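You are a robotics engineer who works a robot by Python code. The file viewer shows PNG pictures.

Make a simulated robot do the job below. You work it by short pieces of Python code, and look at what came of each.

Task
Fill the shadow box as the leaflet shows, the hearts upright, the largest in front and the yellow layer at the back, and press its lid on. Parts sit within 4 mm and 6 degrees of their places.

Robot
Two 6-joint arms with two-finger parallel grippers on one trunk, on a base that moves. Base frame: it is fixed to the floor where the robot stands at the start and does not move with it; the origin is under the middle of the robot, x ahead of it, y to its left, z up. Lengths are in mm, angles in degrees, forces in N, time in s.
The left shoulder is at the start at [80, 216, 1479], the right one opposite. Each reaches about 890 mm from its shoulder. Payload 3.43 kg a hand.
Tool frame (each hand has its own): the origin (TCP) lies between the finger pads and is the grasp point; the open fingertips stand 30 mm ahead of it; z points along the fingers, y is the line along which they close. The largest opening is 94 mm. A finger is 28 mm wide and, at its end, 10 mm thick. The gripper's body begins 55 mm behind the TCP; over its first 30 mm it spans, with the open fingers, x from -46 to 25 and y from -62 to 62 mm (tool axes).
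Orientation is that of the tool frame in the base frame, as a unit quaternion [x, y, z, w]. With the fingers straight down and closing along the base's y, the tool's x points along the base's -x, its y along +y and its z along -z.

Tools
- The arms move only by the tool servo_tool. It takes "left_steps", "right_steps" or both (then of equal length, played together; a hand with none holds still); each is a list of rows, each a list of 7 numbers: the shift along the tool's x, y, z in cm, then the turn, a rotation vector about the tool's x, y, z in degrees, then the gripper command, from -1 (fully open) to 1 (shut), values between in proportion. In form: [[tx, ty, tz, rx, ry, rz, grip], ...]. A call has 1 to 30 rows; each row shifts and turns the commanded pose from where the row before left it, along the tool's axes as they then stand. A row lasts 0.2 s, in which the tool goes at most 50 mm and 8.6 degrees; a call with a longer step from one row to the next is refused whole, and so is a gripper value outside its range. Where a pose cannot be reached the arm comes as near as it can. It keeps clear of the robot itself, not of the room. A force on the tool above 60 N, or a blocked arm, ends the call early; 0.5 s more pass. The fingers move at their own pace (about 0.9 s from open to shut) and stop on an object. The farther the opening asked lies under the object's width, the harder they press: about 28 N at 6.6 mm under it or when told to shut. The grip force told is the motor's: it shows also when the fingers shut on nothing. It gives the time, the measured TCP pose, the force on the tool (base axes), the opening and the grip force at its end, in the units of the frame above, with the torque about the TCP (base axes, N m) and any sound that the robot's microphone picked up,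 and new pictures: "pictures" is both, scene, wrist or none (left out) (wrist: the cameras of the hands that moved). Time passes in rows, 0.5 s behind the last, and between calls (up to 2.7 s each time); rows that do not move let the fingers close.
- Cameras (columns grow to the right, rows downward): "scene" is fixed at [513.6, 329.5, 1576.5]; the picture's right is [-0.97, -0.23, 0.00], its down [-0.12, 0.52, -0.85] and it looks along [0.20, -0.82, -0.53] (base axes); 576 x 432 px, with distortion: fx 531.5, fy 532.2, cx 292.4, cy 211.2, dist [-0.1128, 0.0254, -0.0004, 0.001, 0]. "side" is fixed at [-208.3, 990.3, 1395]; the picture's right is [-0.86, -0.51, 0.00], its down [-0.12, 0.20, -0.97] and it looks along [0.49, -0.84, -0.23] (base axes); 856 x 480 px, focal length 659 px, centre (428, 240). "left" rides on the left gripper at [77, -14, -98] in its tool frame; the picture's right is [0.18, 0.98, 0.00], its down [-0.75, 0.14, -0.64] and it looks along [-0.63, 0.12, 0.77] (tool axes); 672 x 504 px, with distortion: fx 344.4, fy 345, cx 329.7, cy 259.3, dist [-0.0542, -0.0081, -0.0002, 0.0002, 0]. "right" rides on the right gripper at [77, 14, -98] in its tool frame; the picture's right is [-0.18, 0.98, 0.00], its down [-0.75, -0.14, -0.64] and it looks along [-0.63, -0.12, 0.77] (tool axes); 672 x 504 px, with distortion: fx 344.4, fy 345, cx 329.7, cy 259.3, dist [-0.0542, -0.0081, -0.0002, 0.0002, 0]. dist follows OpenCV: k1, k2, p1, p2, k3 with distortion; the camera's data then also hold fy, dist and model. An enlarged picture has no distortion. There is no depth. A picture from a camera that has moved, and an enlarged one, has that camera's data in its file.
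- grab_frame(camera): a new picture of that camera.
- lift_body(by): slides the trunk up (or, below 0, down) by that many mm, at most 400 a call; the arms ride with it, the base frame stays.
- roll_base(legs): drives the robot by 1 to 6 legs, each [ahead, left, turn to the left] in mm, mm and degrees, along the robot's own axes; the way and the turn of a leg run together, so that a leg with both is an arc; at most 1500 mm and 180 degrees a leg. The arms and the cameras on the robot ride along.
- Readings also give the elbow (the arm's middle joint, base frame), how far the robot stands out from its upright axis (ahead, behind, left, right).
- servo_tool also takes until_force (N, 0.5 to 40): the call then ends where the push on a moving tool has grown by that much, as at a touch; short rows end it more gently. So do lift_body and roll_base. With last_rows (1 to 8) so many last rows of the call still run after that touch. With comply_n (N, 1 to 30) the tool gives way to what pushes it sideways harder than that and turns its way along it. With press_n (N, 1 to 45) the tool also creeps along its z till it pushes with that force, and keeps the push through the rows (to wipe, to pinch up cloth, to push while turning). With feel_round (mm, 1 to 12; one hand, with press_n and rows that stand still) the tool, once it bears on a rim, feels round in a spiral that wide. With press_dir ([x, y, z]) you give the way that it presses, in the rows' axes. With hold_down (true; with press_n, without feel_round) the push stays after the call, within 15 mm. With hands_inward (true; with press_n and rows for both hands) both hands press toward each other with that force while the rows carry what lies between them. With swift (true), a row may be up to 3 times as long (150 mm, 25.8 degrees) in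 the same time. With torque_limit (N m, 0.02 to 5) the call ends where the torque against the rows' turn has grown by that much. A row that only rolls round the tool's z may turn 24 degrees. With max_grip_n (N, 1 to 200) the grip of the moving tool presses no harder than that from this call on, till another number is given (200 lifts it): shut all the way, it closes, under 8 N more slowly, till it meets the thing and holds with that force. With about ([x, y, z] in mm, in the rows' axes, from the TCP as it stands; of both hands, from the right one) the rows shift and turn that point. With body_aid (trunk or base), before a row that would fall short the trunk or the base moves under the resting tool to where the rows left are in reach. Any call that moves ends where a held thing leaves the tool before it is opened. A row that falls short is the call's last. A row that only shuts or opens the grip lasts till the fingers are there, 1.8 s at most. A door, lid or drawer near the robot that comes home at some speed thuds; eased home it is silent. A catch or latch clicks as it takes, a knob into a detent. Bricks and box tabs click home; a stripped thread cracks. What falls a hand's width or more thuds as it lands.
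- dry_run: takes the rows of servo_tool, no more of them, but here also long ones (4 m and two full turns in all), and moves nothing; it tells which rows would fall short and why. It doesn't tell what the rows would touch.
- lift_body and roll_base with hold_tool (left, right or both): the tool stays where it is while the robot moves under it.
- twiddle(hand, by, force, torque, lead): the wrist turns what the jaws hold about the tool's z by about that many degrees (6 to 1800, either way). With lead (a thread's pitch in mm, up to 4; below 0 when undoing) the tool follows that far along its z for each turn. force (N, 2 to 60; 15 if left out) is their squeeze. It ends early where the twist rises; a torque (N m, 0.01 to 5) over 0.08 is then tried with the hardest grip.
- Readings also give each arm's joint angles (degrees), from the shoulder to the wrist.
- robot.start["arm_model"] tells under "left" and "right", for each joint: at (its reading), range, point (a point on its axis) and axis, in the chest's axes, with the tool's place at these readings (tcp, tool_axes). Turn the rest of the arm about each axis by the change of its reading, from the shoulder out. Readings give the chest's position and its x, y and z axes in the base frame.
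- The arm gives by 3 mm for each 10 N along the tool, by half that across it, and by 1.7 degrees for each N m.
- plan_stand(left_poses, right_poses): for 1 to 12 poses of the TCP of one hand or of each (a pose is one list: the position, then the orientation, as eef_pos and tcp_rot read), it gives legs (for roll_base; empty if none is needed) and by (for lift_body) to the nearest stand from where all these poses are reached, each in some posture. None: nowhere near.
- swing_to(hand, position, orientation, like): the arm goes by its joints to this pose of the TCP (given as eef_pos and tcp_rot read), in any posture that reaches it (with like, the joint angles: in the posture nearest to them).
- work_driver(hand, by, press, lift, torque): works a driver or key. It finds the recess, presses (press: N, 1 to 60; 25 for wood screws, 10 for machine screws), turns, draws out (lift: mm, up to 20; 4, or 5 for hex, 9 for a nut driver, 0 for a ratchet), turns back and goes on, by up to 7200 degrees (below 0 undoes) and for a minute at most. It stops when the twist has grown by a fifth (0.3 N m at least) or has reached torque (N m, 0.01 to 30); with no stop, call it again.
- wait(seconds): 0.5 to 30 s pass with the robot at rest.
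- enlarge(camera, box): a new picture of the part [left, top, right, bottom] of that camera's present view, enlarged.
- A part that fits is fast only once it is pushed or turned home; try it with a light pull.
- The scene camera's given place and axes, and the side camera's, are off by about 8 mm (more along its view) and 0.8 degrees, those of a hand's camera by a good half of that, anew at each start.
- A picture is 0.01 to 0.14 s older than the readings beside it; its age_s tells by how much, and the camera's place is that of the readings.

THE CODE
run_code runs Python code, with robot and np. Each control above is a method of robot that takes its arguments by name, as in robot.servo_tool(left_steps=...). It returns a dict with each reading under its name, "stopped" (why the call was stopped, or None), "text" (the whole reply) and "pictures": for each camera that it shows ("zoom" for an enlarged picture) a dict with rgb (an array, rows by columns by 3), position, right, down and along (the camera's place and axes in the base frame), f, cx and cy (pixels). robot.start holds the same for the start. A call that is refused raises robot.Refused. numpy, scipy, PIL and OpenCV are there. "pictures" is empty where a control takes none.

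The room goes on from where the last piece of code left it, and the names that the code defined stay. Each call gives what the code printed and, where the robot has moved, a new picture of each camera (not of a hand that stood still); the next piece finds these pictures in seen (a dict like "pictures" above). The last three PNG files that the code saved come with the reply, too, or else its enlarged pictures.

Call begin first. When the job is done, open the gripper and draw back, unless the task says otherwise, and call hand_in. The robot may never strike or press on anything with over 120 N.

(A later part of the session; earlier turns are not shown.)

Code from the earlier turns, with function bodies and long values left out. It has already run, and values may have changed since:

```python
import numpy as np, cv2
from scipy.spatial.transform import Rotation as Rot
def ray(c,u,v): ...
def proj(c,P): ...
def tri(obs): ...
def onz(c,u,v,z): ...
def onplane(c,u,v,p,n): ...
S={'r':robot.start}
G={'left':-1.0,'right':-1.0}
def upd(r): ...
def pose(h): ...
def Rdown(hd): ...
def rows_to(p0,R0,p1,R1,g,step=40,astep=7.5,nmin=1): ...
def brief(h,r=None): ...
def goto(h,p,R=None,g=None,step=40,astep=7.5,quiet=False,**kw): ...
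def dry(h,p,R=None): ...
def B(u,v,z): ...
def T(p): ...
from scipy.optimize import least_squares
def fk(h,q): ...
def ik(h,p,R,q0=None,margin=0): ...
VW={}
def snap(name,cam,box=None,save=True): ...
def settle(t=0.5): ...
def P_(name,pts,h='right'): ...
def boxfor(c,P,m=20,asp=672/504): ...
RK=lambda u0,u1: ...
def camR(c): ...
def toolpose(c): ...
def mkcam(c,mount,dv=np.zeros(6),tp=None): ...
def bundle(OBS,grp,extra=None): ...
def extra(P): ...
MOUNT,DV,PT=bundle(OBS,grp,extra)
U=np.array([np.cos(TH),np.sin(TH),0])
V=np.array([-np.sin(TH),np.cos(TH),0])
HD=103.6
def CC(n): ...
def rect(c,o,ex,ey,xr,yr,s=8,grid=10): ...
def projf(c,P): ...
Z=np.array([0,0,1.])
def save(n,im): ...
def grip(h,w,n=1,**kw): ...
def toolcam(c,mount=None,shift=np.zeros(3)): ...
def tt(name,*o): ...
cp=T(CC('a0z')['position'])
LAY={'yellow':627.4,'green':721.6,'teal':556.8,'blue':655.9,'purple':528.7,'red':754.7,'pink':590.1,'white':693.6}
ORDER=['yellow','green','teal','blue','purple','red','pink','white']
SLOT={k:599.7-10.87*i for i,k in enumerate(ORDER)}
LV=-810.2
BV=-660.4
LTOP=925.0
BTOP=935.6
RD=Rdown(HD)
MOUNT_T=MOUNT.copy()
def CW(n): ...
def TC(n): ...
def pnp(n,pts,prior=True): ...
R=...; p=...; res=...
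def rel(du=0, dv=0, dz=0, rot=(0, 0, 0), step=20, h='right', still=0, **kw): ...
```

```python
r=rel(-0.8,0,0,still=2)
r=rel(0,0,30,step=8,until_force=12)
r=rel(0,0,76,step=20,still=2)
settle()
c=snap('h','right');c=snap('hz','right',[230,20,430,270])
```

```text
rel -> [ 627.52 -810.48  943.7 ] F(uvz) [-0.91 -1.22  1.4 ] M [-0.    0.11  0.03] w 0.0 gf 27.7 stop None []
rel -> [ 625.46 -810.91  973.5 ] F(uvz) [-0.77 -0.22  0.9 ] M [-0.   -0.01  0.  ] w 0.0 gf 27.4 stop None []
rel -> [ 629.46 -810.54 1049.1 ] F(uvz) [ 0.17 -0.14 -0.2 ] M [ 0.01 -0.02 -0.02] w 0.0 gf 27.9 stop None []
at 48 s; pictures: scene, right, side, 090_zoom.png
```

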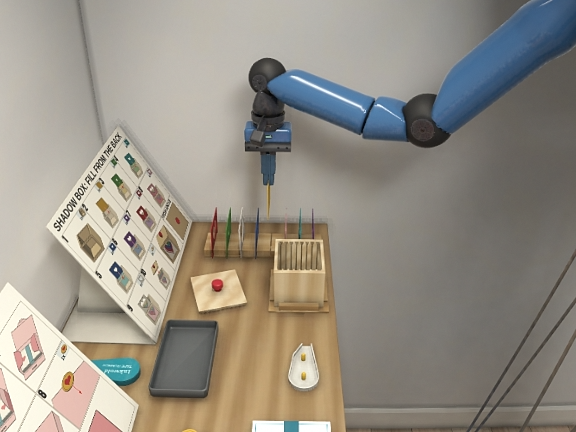

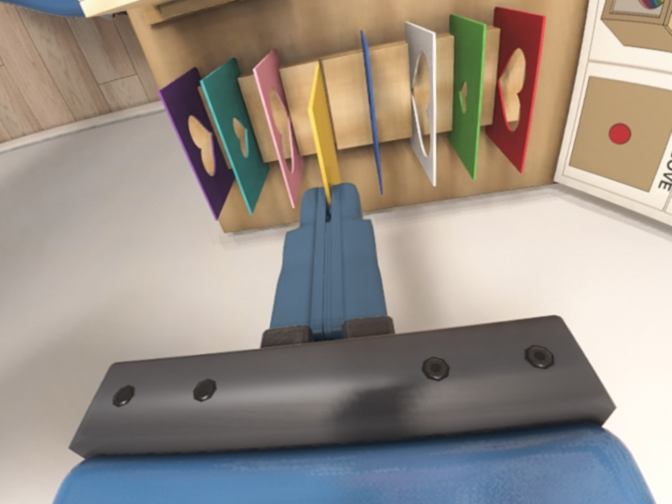

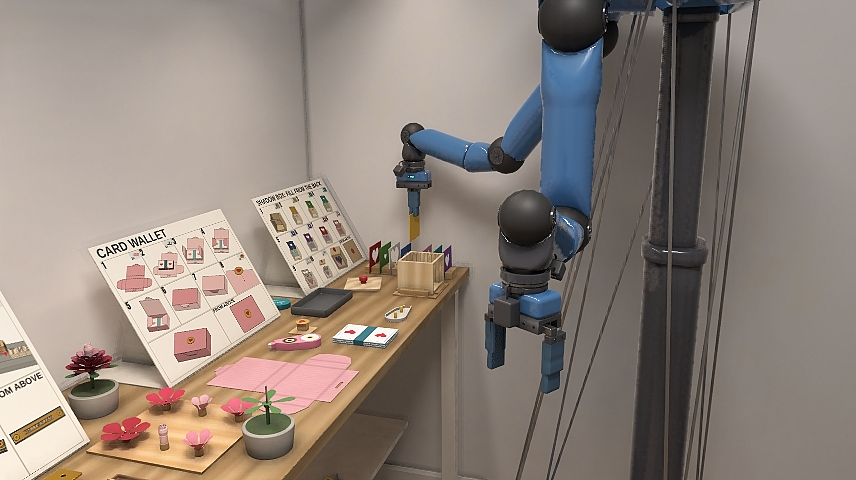

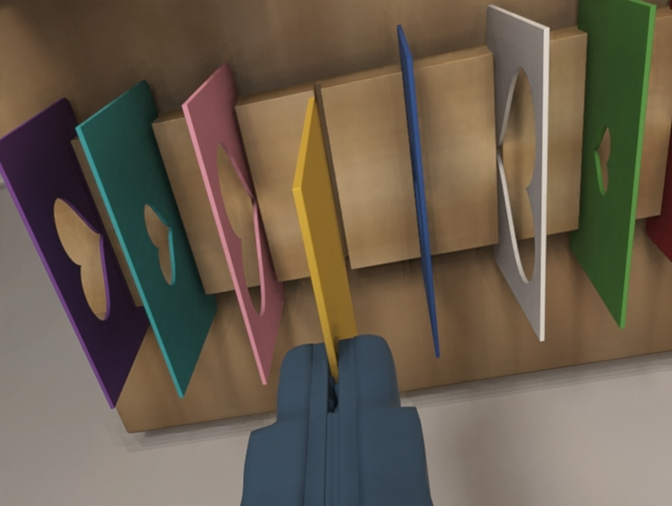

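```python
r=goto('right',B(SLOT['yellow'],BV,1049),RD,step=25);settle();print(T(pose('right')[0]))
c=snap('h','right');c=snap('hz','right',[90,0,450,270])
c=snap('hz2','right',[260,20,380,110])
c=snap('sz','scene',[240,190,350,280])
```

```text
right p [ 736.4 -501.7 1048.5] x [-0.234, 0.972, 0.002] z [-0.002, 0.001, -1.0] F [0.3, 0.4, -0.1] w 0.0 gf 27.8 stop None
[ 598.   -661.15 1048.3 ]
at 50 s; pictures: scene, right, side, 095_zoom.png, 096_zoom.png, 097_zoom.png
```

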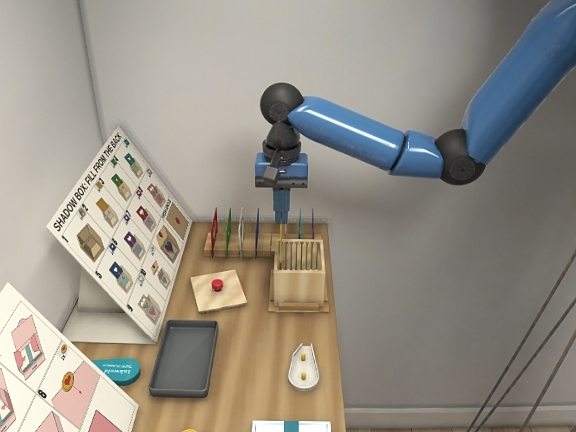

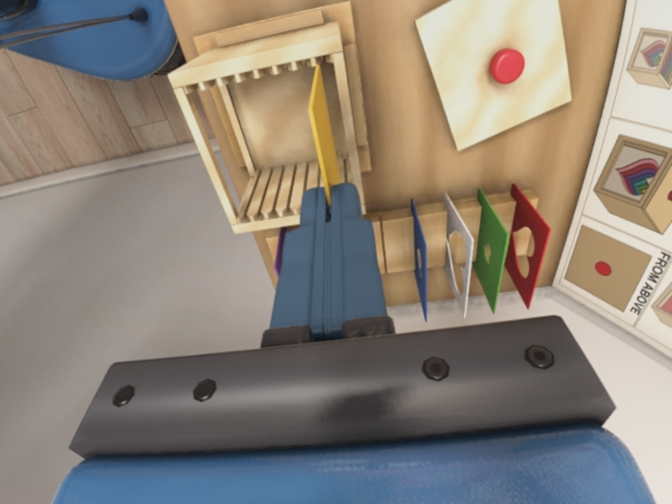

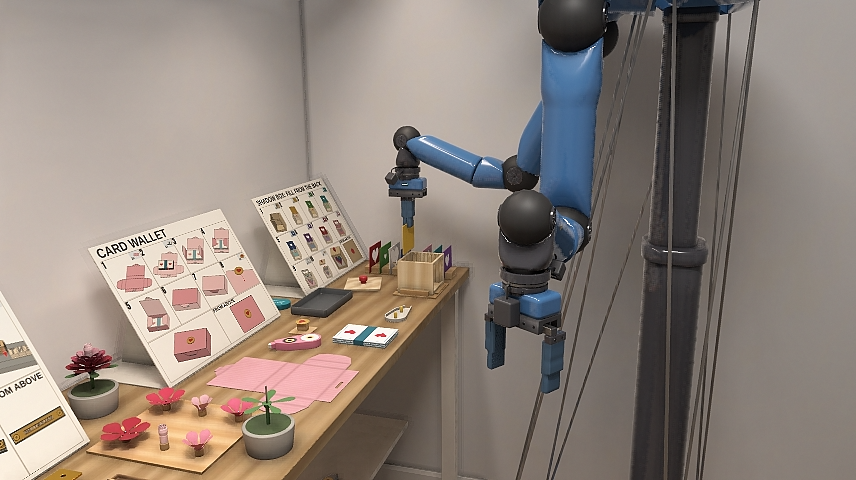

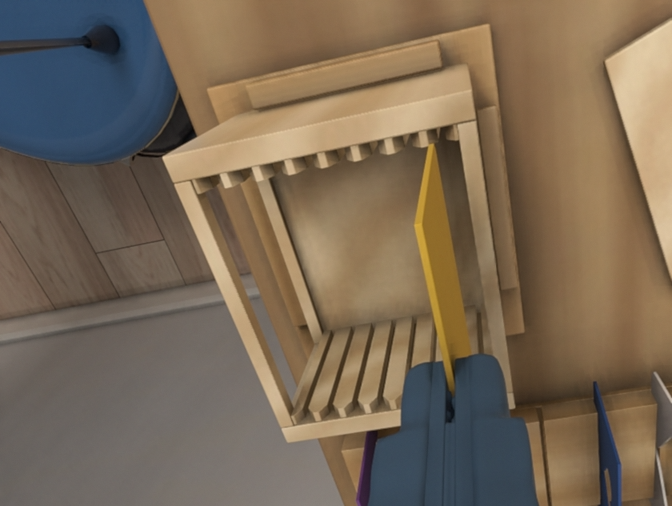

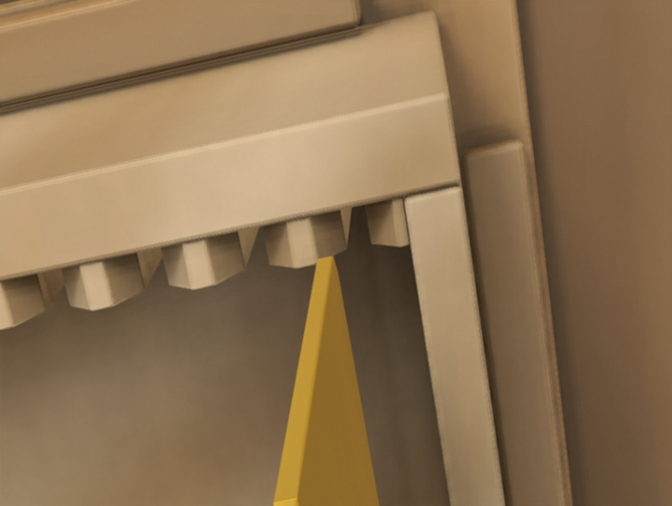

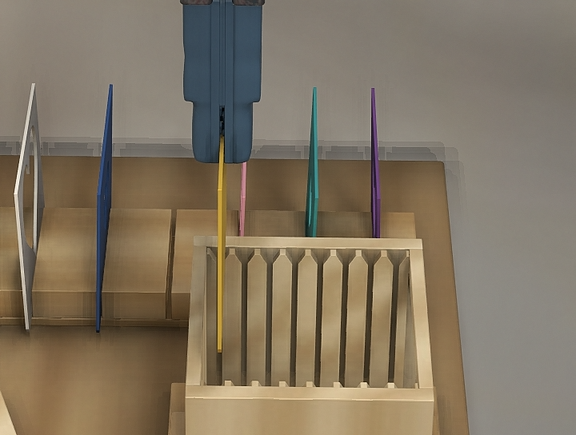

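```python
from scipy.ndimage import map_coordinates, gaussian_filter
BU0,BU1,BV0,BV1=512.2,611.2,-604.4,-716.4
SEG=[((BU0+2,BV0),(BU1-2,BV0)),((BU0+7,-612.2),(BU1-7,-612.2)),((BU0,BV0-2),(BU0,BV1+2)),((518.0,-620),(518.0,-700)),((BU1,BV0-2),(BU1,BV1+2)),((605.5,-620),(605.5,-700)),((BU0+2,BV1),(BU1-2,BV1))]
def inpoly(uv,poly): return np.array([cv2.pointPolygonTest(poly.astype(np.float32),(float(a),float(b)),True) for a,b in uv])
def fitbox(n,show='fit.png',w=0,held=True):
    c=VW[n];tp=toolpose(c);g=gaussian_filter(c['rgb'].astype(float),(0.9,0.9,0))
    Ps=[];Ds=[]
    for a,b in SEG:
        a=B(*a,BTOP);b=B(*b,BTOP)
        for t in np.linspace(0,1,40):Ps.append(a+(b-a)*t);Ds.append((b-a)/np.linalg.norm(b-a))
    Ps=np.array(Ps);Ds=np.array(Ds)
    tc=toolcam(c,MOUNT_T)
    occ=[np.array([[x,y,z] for x in(-15,15) for y,z in((-w/2-11.5,31),(w/2+11.5,31),(-w/2-16,12),(w/2+16,12),(-w/2-18,-50),(w/2+18,-50))],float)]
    if held: occ.append(np.array([[x,y,z] for x in(-49,49) for y in(-2,2) for z in(17,102)],float))
    polys=[cv2.convexHull(projf(tc,o).astype(np.float32))[:,0] for o in occ]
    x=np.zeros(6);H,W=g.shape[:2]
    for it,rad in enumerate([11,8,5,3,2.5]):
        cc=mkcam(c,MOUNT_T,x,tp);uv=projf(cc,Ps);d=projf(cc,Ps+Ds)-uv;nn=np.stack([-d[:,1],d[:,0]],1);nn/=np.linalg.norm(nn,axis=1)[:,None]
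        ok=(uv[:,0]>5)&(uv[:,0]<W-5)&(uv[:,1]>5)&(uv[:,1]<H-5)
        for pl in polys: ok&=inpoly(uv,pl)<-3
        ts=np.arange(-rad,rad+.01,0.25)
        Q=uv[:,None]+ts[None,:,None]*nn[:,None]
        pr=np.stack([map_coordinates(g[...,k],[Q[...,1],Q[...,0]],order=3,mode='nearest',prefilter=False) for k in range(3)],-1)
        gr=np.linalg.norm(np.gradient(pr,axis=1),axis=2)*4
        wt=np.exp(-0.5*(ts/(rad*0.8))**2)
        j=(gr*wt).argmax(1);st=gr[np.arange(len(j)),j];ok&=(st>2.5)&(j>0)&(j<len(ts)-1)
        tgt=uv+ts[j][:,None]*nn
        def f(x):
            e=((projf(mkcam(c,MOUNT_T,x,tp),Ps[ok])-tgt[ok])*nn[ok]).sum(1)
            sc=max(rad/4,0.6); e=np.sign(e)*np.sqrt(np.log1p((e/sc)**2))
            return np.r_[e*0.6,x[:3]/1.5,x[3:]/0.15]
        x=least_squares(f,x,diff_step=None,x_scale=[1,1,1,.1,.1,.1]).x
    cc=mkcam(c,MOUNT_T,x,tp);e=((projf(cc,Ps)-tgt)*nn).sum(1)
    p=tp[0]+x[:3];R=Rot.from_rotvec(x[3:],degrees=True).as_matrix()@tp[1]
    print('fit: n',ok.sum(),'med|e|',np.median(abs(e[ok])).round(2),'perseg',[round(float(np.median(e[i*40:(i+1)*40][ok[i*40:(i+1)*40]])),1) if ok[i*40:(i+1)*40].any() else None for i in range(len(SEG))],'dx',T(x[:3]),x[3:])
    if show:
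        im=cv2.resize(c['rgb'],None,fx=1.5,fy=1.5,interpolation=cv2.INTER_CUBIC)
        for q,o in zip(projf(cc,Ps),ok):
            if o: cv2.circle(im,(int(round((q[0]+.5)*1.5-.5)),int(round((q[1]+.5)*1.5-.5))),1,(255,0,0),-1)
        save(show,im)
    return p,R
def tilt(R):
    # tool tilt: du, dv of a point 100 mm down the tool, and yaw against the box
    z=T(R[:,2]);x=T(R[:,0]);return np.array([z[0]*100,z[1]*100,np.degrees(np.arctan2(-x[0],x[1]))])
p,R=fitbox('hz');print(T(p),tilt(R))
tc=TC('hz')
print('top corner',onz(tc,418.5,222,18.7),'edge',onz(tc,449,385,18.7))
print('low corner',onplane(tc,431,144,[47.7,0,0],[1,0,0]),onz(tc,431,144,96))
tc=TC('hz2');print(onplane(tc,325,257,[47.7,0,0],[1,0,0]),onz(tc,286,500,18.7))
```

```text
fit: n 239 med|e| 0.03 perseg [-0.0, 0.2, 0.0, 0.0, 0.0, -0.2, -0.2] dx [-1.04 -0.45 -1.92] [0.08 0.03 0.03]
[ 597.94 -661.78 1047.67] [-0.12  0.38  0.04]
top corner [48.51  0.36 18.7 ] edge [13.46 -0.47 18.7 ]
low corner [47.7   0.   96.02] [47.7  0.  96. ]
[47.7   0.05 96.21] [48.18  0.26 18.7 ]
at 50 s; pictures: fit.png
```

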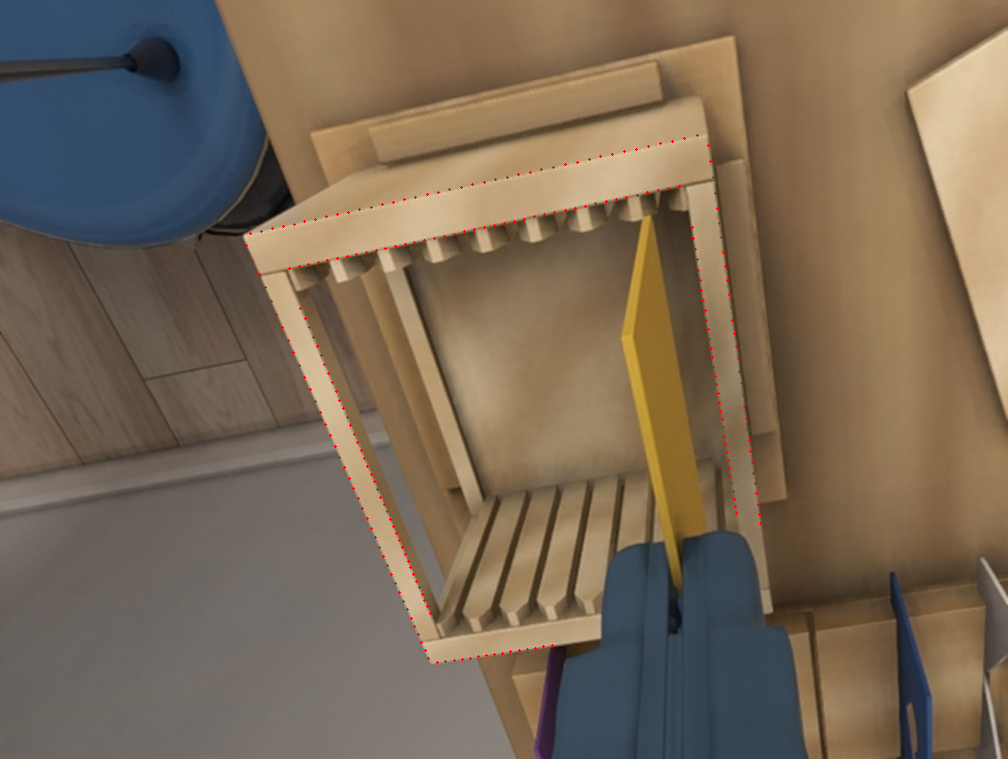

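```python
def look(show='fit.png',w=0,held=True):
    p0=T(pose('right')[0])
    c=snap('h','right')
    c=snap('hz','right',boxfor(mkcam(c,MOUNT_T),np.array([B(u,v,BTOP) for u in(BU0,BU1) for v in(BV0,BV1)]),22))
    p,R=fitbox('hz',show,w,held);t=tilt(R);print('tool',T(p),'tilt',t,'layer bottom',T(p+R@[0,0,100.7]))
    return T(p),t
r=rel(1.9,0.6,-8,step=5,still=3,until_force=5)
p,t=look()
c=snap('hz2','right',[260,20,380,110])
c=snap('sz','scene',[250,215,340,285])
```

```text
rel -> [ 600.48 -658.98 1040.7 ] F(uvz) [ 0.39 -0.09 -0.2 ] M [ 0.02 -0.01  0.02] w 0.0 gf 27.9 stop None []
fit: n 231 med|e| 0.24 perseg [-0.2, 0.3, 0.0, -0.0, 0.4, -0.7, 0.0] dx [-0.56 -1.14 -1.63] [ 0.01 -0.01  0.14]
tool [ 599.4  -660.77 1039.51] tilt [-0.13  0.18  0.09] layer bottom [ 599.26 -660.58  938.81]
at 52 s; pictures: scene, right, side, fit.png
```

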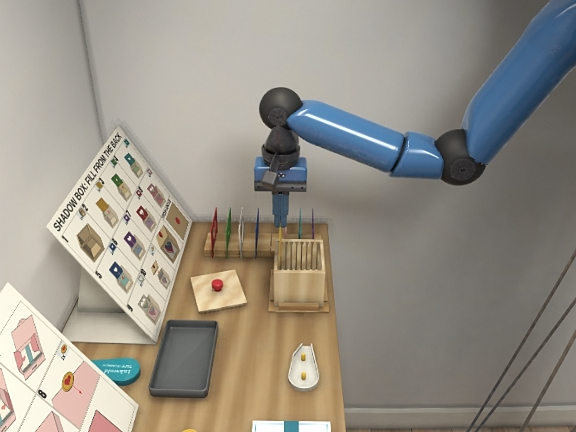

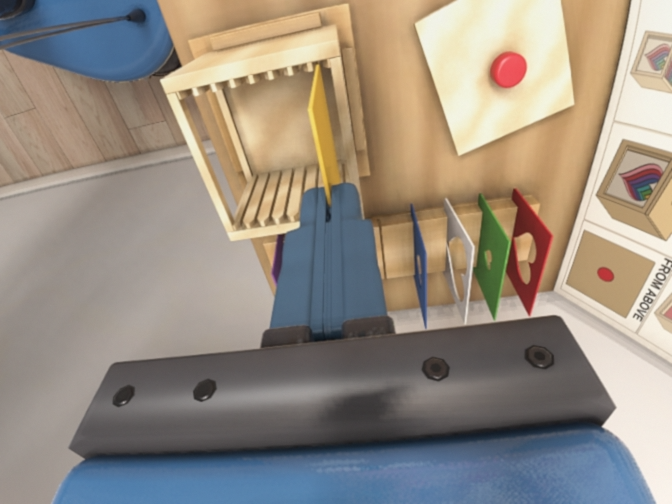

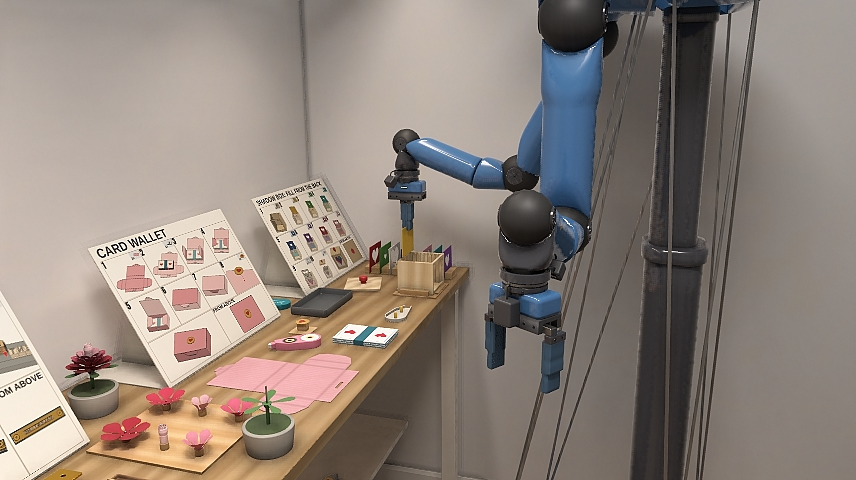

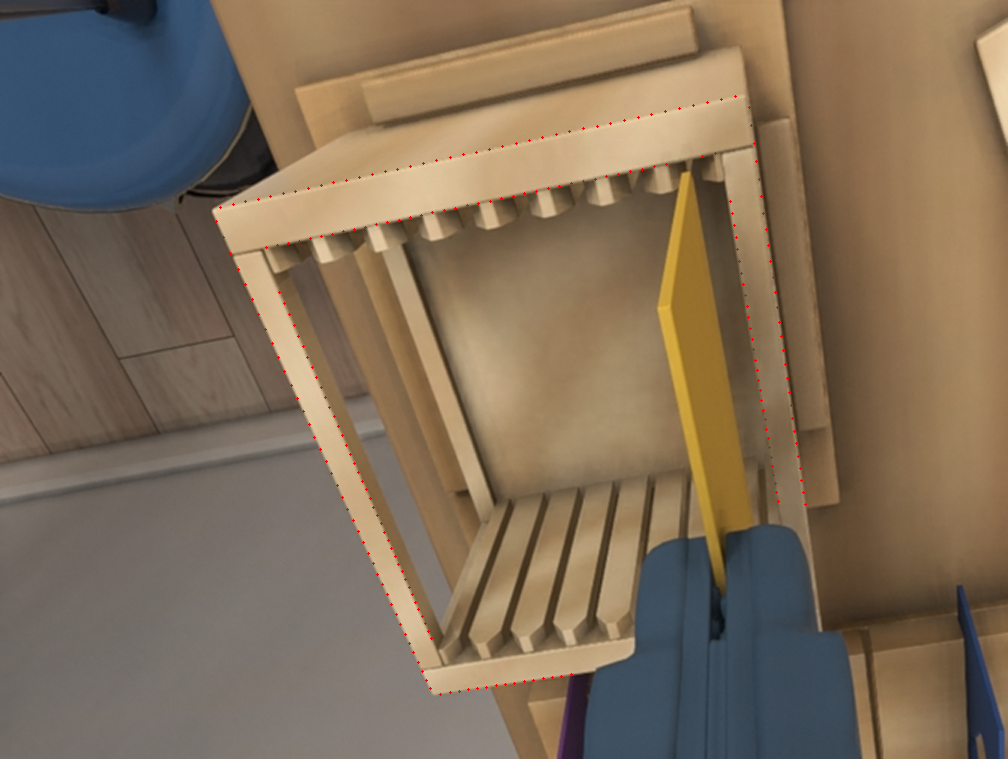

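```python
r=rel(0.3,0,-22,step=2,still=3,until_force=5)
p,t=look()
```

```text
rel -> [ 598.68 -660.91 1018.3 ] F(uvz) [ 0.56 -0.24 -0.9 ] M [-0.02 -0.05  0.01] w 0.0 gf 27.7 stop None []
fit: n 222 med|e| 0.22 perseg [-0.2, 0.3, 0.0, -0.0, 0.2, -0.3, 0.0] dx [-0.39 -0.57 -1.08] [ 0.03 -0.02  0.08]
tool [ 598.89 -661.41 1017.92] tilt [0.09 0.24 0.09] layer bottom [ 598.98 -661.17  917.23]
at 55 s; pictures: scene, right, side, fit.png
```

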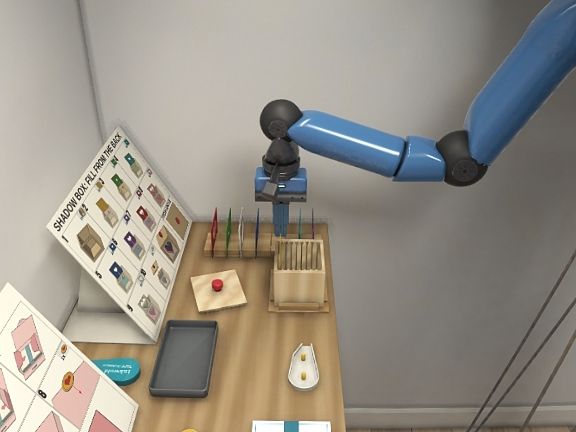

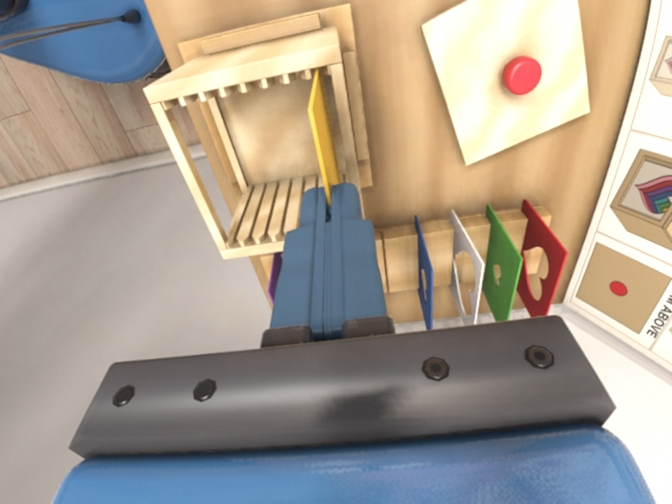

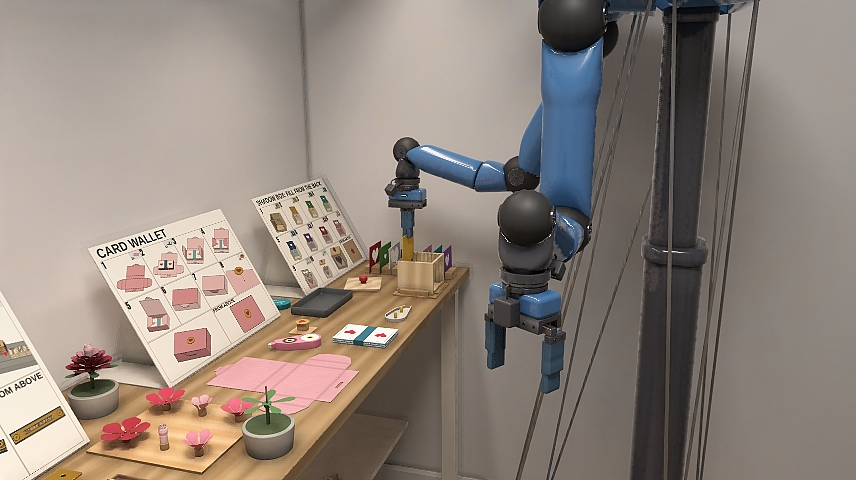

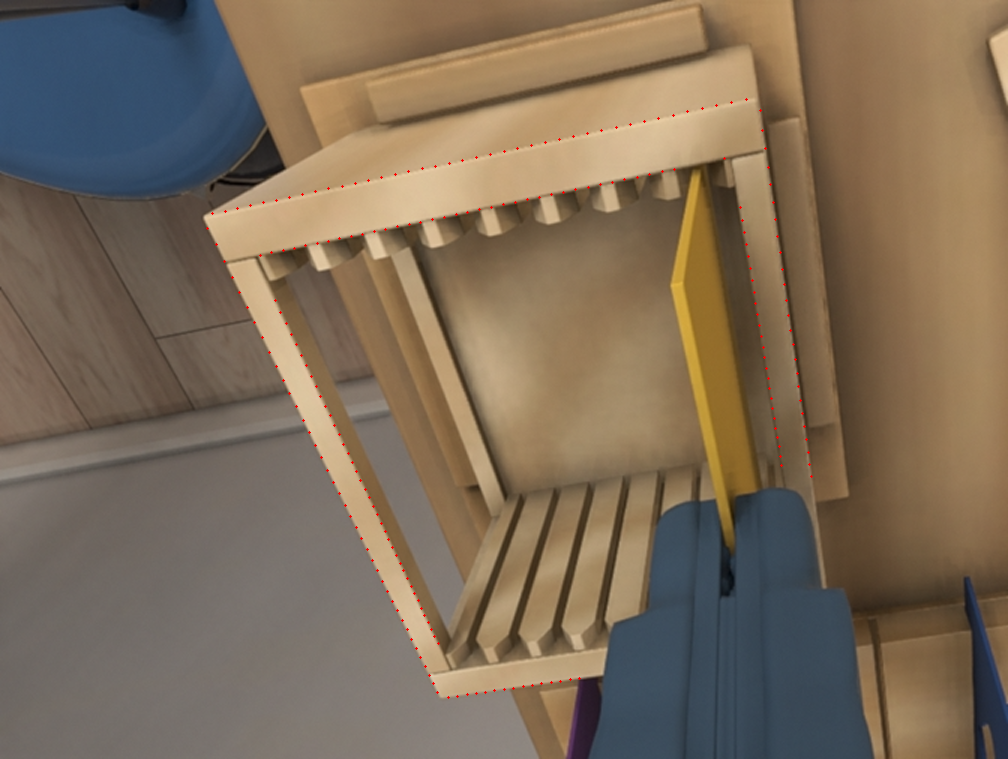

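```python
r=rel(0.7,0.6,-49.5,step=3,still=3,until_force=6)
p,t=look()
```

```text
rel -> [ 599.01 -659.55  968.4 ] F(uvz) [-0.07 -0.29 -0.5 ] M [ 0.02 -0.01 -0.04] w 0.0 gf 27.8 stop None []
fit: n 183 med|e| 0.24 perseg [-0.2, 0.3, 0.0, -0.1, 0.2, None, 0.5] dx [-1.04 -0.7  -0.25] [-0.11 -0.12  0.07]
tool [ 599.48 -660.78  968.32] tilt [0.05 0.08 0.1 ] layer bottom [ 599.54 -660.7   867.62]
at 59 s; pictures: scene, right, side, fit.png
```

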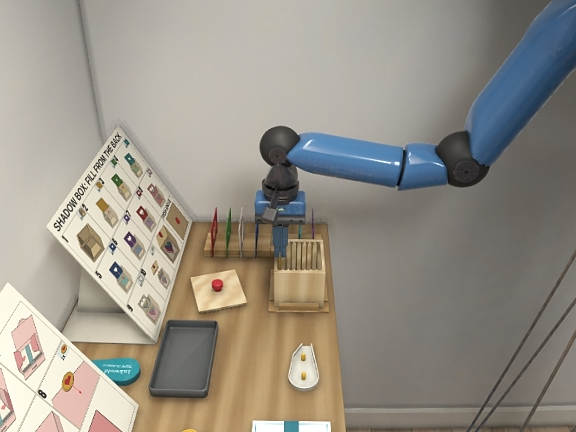

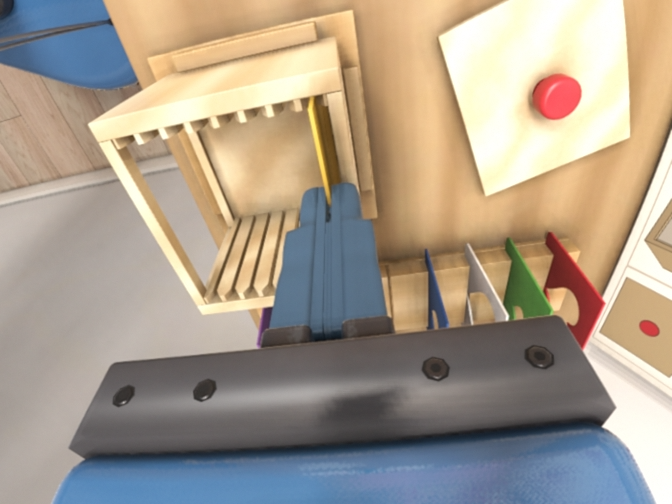

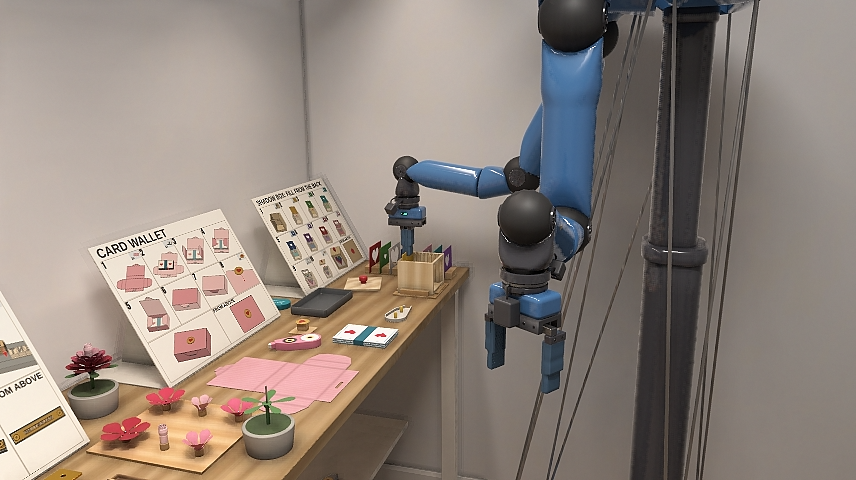

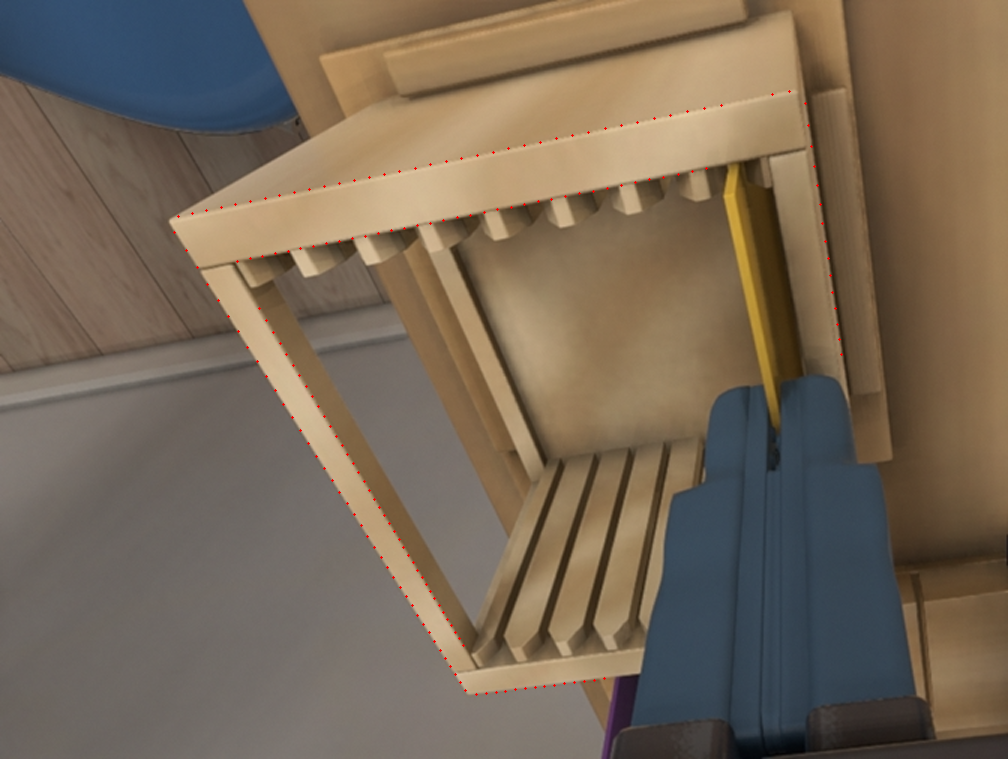

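```python
r=rel(0,0,-1.5,step=1,still=2,until_force=4)
r=grip('right',18,n=2);print([l for l in r['text'].split('\n') if ':' not in l or 'sound' in l])
r=rel(-12,0,45,step=15,still=3)
p,t=look(w=18,held=False)
c=snap('sz','scene',[250,215,340,285])
```

```text
rel -> [ 599.22 -658.67  967.9 ] F(uvz) [ 0.65  0.15 -0.1 ] M [-0.01  0.02  0.01] w 0.0 gf 27.9 stop None []
right p [ 738.9 -499.4  968. ] x [-0.234, 0.972, 0.003] z [-0.003, 0.002, -1.0] F [-0.4, -0.3, 0.1] w 18.3 gf 0.0 stop None
[]
rel -> [ 586.7  -661.09 1012.3 ] F(uvz) [-0.05 -0.19 -0.2 ] M [-0.01 -0.01  0.02] w 18.3 gf 0.0 stop None []
fit: n 209 med|e| 0.01 perseg [-0.2, 0.2, 0.0, 0.0, -0.0, -0.0, -0.2] dx [ 0.12 -0.26 -1.15] [ 0.05 -0.02  0.01]
tool [ 586.87 -661.33 1011.82] tilt [-0.05  0.33  0.02] layer bottom [ 586.82 -661.    911.12]
at 63 s; pictures: scene, right, side, fit.png
```

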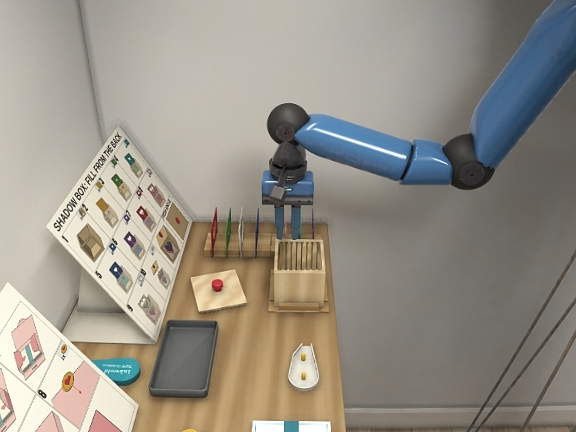

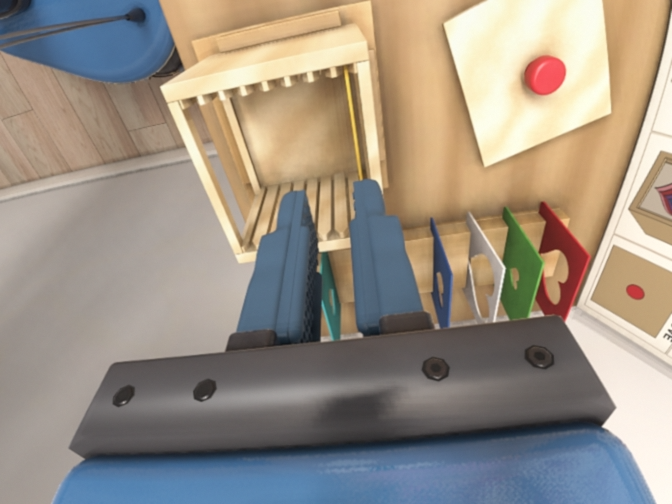

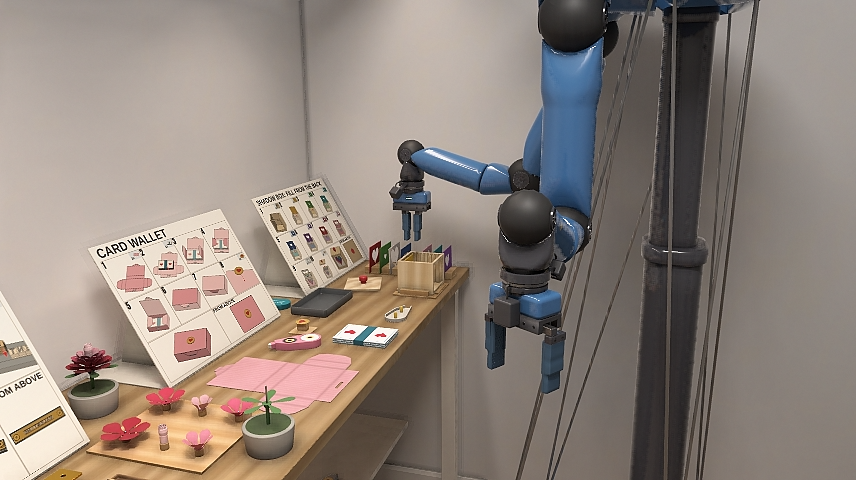

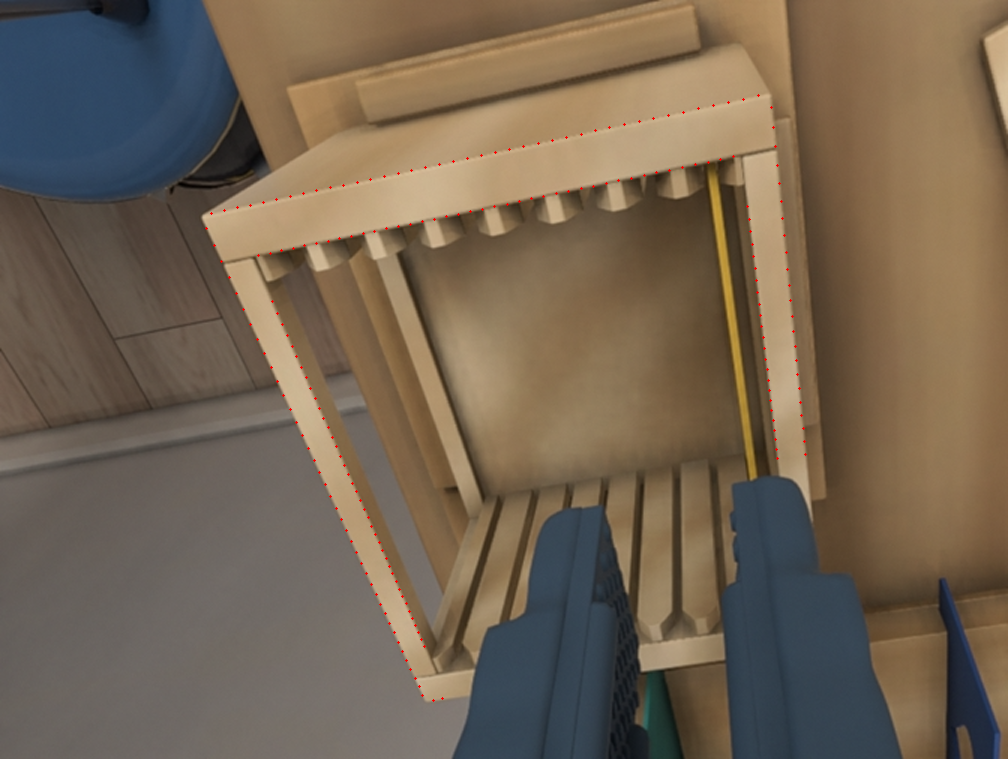

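```python
r=rel(-62,0,0,step=20,still=3)
p,t=look(show=None,w=18,held=False)
def camfit(n,w=18,held=False):
    p,R=fitbox(n,None,w,held);return mkcam(VW[n],MOUNT_T,tp=(p,R))
cf=camfit('hz')
save('r1.png',rect(cf,(599.7-1.0)*U,V,Z,(-600,-720),(950,840),s=6))
save('r2.png',VW['hz']['rgb'])
```

```text
rel -> [ 525.65 -660.83 1011.8 ] F(uvz) [-0.1   0.44  0.4 ] M [-0.01 -0.01  0.01] w 18.3 gf 0.1 stop None []
fit: n 225 med|e| 0.22 perseg [-0.2, 0.3, 0.3, -0.2, -0.0, -0.0, -0.2] dx [ 0.32 -1.01 -0.95] [0.13 0.08 0.04]
tool [ 526.29 -661.73 1011.4 ] tilt [-0.22  0.41  0.02] layer bottom [ 526.07 -661.32  910.7 ]
fit: n 225 med|e| 0.22 perseg [-0.2, 0.3, 0.3, -0.2, -0.0, -0.0, -0.2] dx [ 0.32 -1.01 -0.95] [0.13 0.08 0.04]
at 64 s; pictures: scene, right, side, r1.png, r2.png
```

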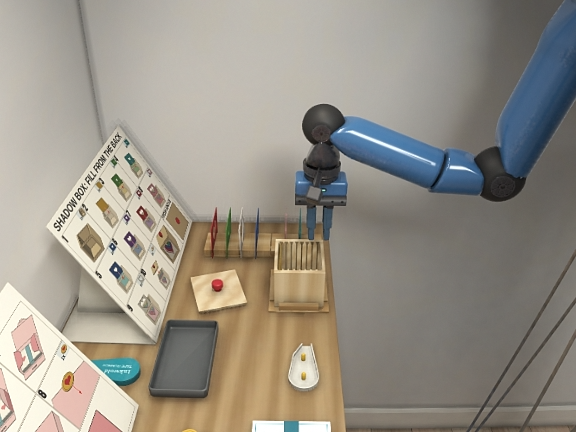

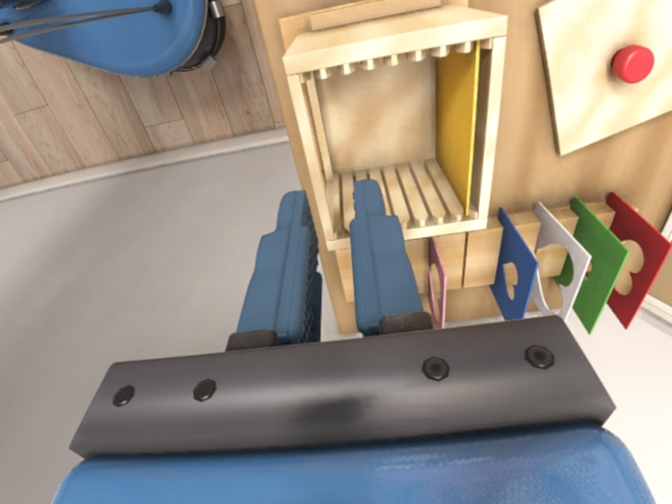

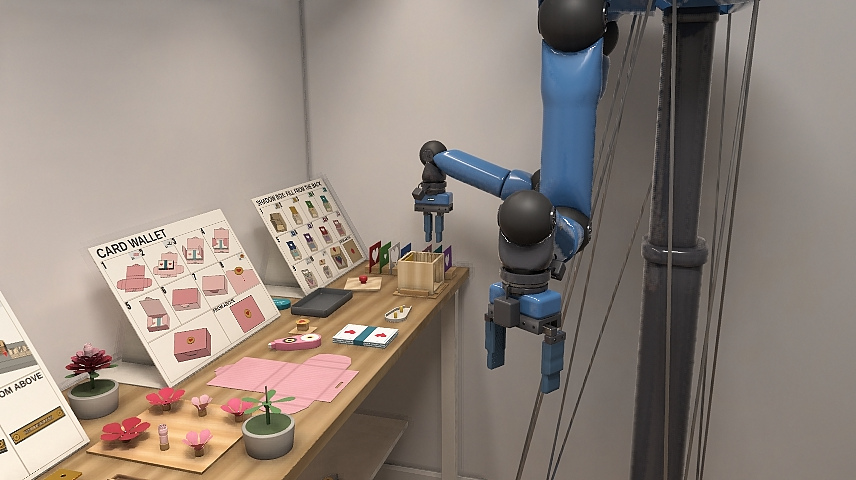

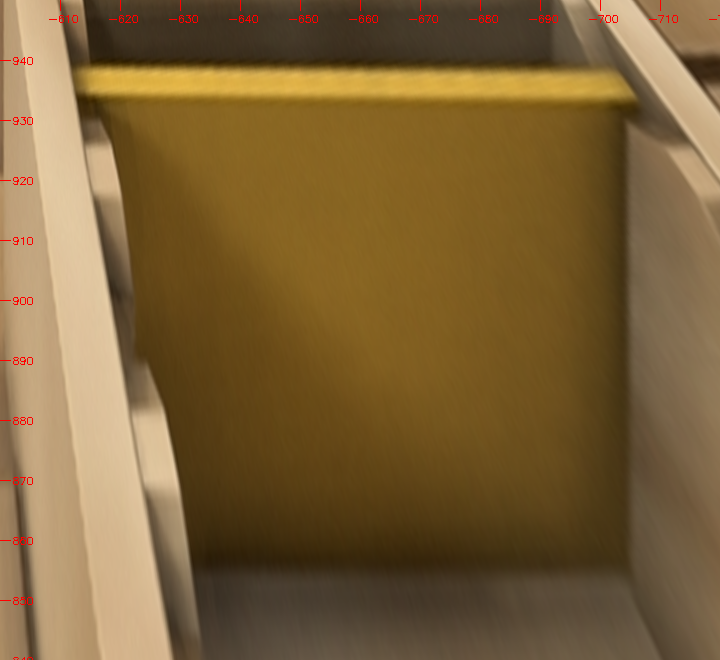

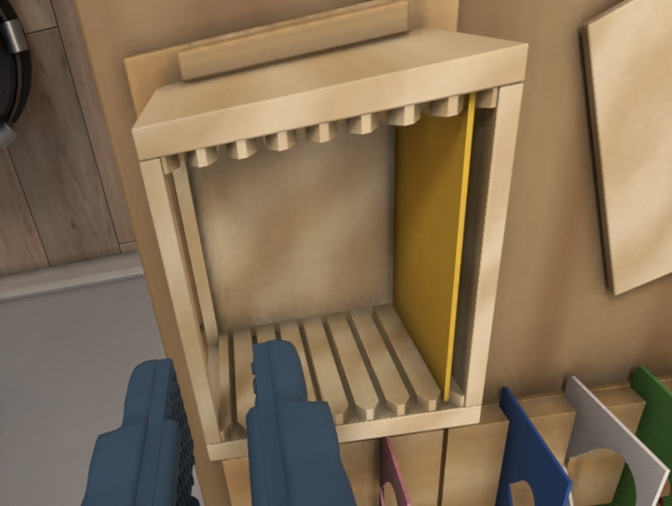

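```python
def chestT(): 
    r=S['r'];return np.array(r['chest position']),np.array(r['chest axes']).T
def reach(u,v,z,cz,R=None):
    cp,cR=chestT();cp=cp.copy();cp[2]=cz
    q,e=ik('right',cR.T@(B(u,v,z)-cp),cR.T@(RD if R is None else R),S['r']['right_joint angles'])
    return q,e
print(reach(*T(pose('right')[0]),chestT()[0][2]),S['r']['right_joint angles'])
for k in ['green','red','white','blue']:
    for cz in [1504,1460,1420,1380,1340,1300]:
        q,e=reach(LAY[k],LV,944,cz);print(k,cz,q.round(0),round(e,1))
for k in ORDER:
    q,e=reach(SLOT[k],BV,1047,1504);print(k,q.round(0),round(e,1))
q,e=reach(LAY['purple'],LV,1047,1504);print(q.round(0),round(e,1))
```

```text
(array([   7.14,    8.3 ,    0.  ,  100.18,    0.02, -108.47,   81.68]), np.float64(2.509986215398198e-13)) [7.2, 8.3, 0.0, 100.2, 0.1, -108.5, 81.7]
green 1504 [ 18.  54.   0.  12.   0. -63.  71.] 32.6
green 1460 [ 18.  58.   0.  12.   0. -69.  71.] 14.8
green 1420 [ 18.  61.   0.  12.   0. -73.  71.] 0.6
green 1380 [ 18.  53.   0.  36.   0. -89.  71.] 0.0
green 1340 [ 18.  52.   0.  45.   0. -97.  71.] 0.0
green 1300 [  18.   53.    0.   51.    0. -103.   71.] 0.0
red 1504 [ 17.  55.   0.  12.   0. -62.  72.] 56.0
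red 1460 [ 17.  58.   0.  12.   0. -67.  72.] 38.7
red 1420 [ 17.  62.   0.  12.   0. -71.  72.] 24.8
red 1380 [ 17.  65.   0.  12.   0. -76.  72.] 12.8
red 1340 [ 17.  68.   0.  12.   0. -80.  72.] 2.7
red 1300 [ 17.  64.   0.  29.   0. -92.  72.] 0.0
white 1504 [ 19.  53.   0.  12.   0. -65.  70.] 13.1
white 1460 [ 19.  50.   0.  28.   0. -77.  70.] 0.0
white 1420 [ 19.  46.   0.  43.   0. -88.  70.] 0.0
white 1380 [ 19.  45.   0.  51.   0. -96.  70.] 0.0
white 1340 [  19.   46.    0.   58.    0. -103.   70.] 0.0
white 1300 [  19.   47.    0.   62.    0. -109.   70.] 0.0
blue 1504 [ 20.  41.   0.  36.   0. -77.  69.] 0.0
blue 1460 [ 20.  38.   0.  50.   0. -88.  69.] 0.0
blue 1420 [ 20.  37.   0.  59.   0. -96.  69.] 0.0
blue 1380 [  20.   37.    0.   65.    0. -103.   69.] 0.0
blue 1340 [  20.   39.    0.   71.    0. -109.   69.] 0.0
blue 1300 [  20.   41.    0.   74.    0. -115.   69.] 0.0
yellow [   6.   21.    0.   89.    0. -110.   83.] 0.0
green [   6.   19.    0.   92.    0. -111.   83.] 0.0
teal [   6.   18.    0.   94.    0. -112.   83.] 0.0
blue [   6.   16.    0.   96.    0. -112.   83.] 0.0
purple [   7.   14.    0.   99.    0. -113.   82.] 0.0
red [   7.   13.    0.  101.    0. -114.   82.] 0.0
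pink [   7.   11.    0.  103.    0. -114.   82.] 0.0
white [   7.    9.    0.  105.    0. -115.   82.] 0.0
[  26.   17.    0.   95.    0. -112.   63.] 0.0
at 64 s; pictures: none, as the robot has not moved
```

```python
def trunk(cz,**kw):
    r=upd(robot.lift_body(by=float(cz-chestT()[0][2]),**kw));print('trunk',chestT()[0][2],T(pose('right')[0]),r['stopped']);return r
def go(u,v,z,step=30,**kw):
    r=goto('right',B(u,v,z),RD,step=step,quiet=True,**kw);print('go',T(pose('right')[0]),r['stopped'],[l for l in r['text'].split('\n') if 'short' in l]);return r
def hoverlook(k):
    settle();c=snap('pz','right',[220,30,440,195]);tp,tR=toolpose(c);h=tp[2]-LTOP
    tc=TC('pz');s=12
    im=rect(tc,h*Z,np.array([0,1.,0]),np.array([1.,0,0]),(-20,20),(60,0),s=s,grid=5)
    for x in(20*s,):cv2.line(im,(x,30),(x,im.shape[0]),(0,255,255),1)
    y=int((60-47.75)*s);cv2.line(im,(150,y),(330,y),(0,255,255),1)
    save('r1.png',im);print('tool',T(tp),'tilt',tilt(tR),'h',h)
go(640,-760,1060);go(690,-795,1085);trunk(1444);go(LAY['green'],LV,1040);trunk(1370)
go(LAY['green'],LV,962)
hoverlook('green')
```

```text
go [ 639.72 -760.45 1062.2 ] None []
go [ 692.2  -793.62 1083.7 ] None []
trunk 1443.2 [ 690.57 -793.94 1022.9 ] None
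go [ 721.18 -809.06 1039.8 ] None []
trunk 1370.2 [ 721.59 -809.89  967.8 ] None
go [ 720.89 -809.41  961.3 ] None []
tool [ 721.07 -809.59  961.6 ] tilt [ 0.07 -0.21  0.05] h 36.596662399109846
at 72 s; pictures: scene, right, left, side, r1.png
```

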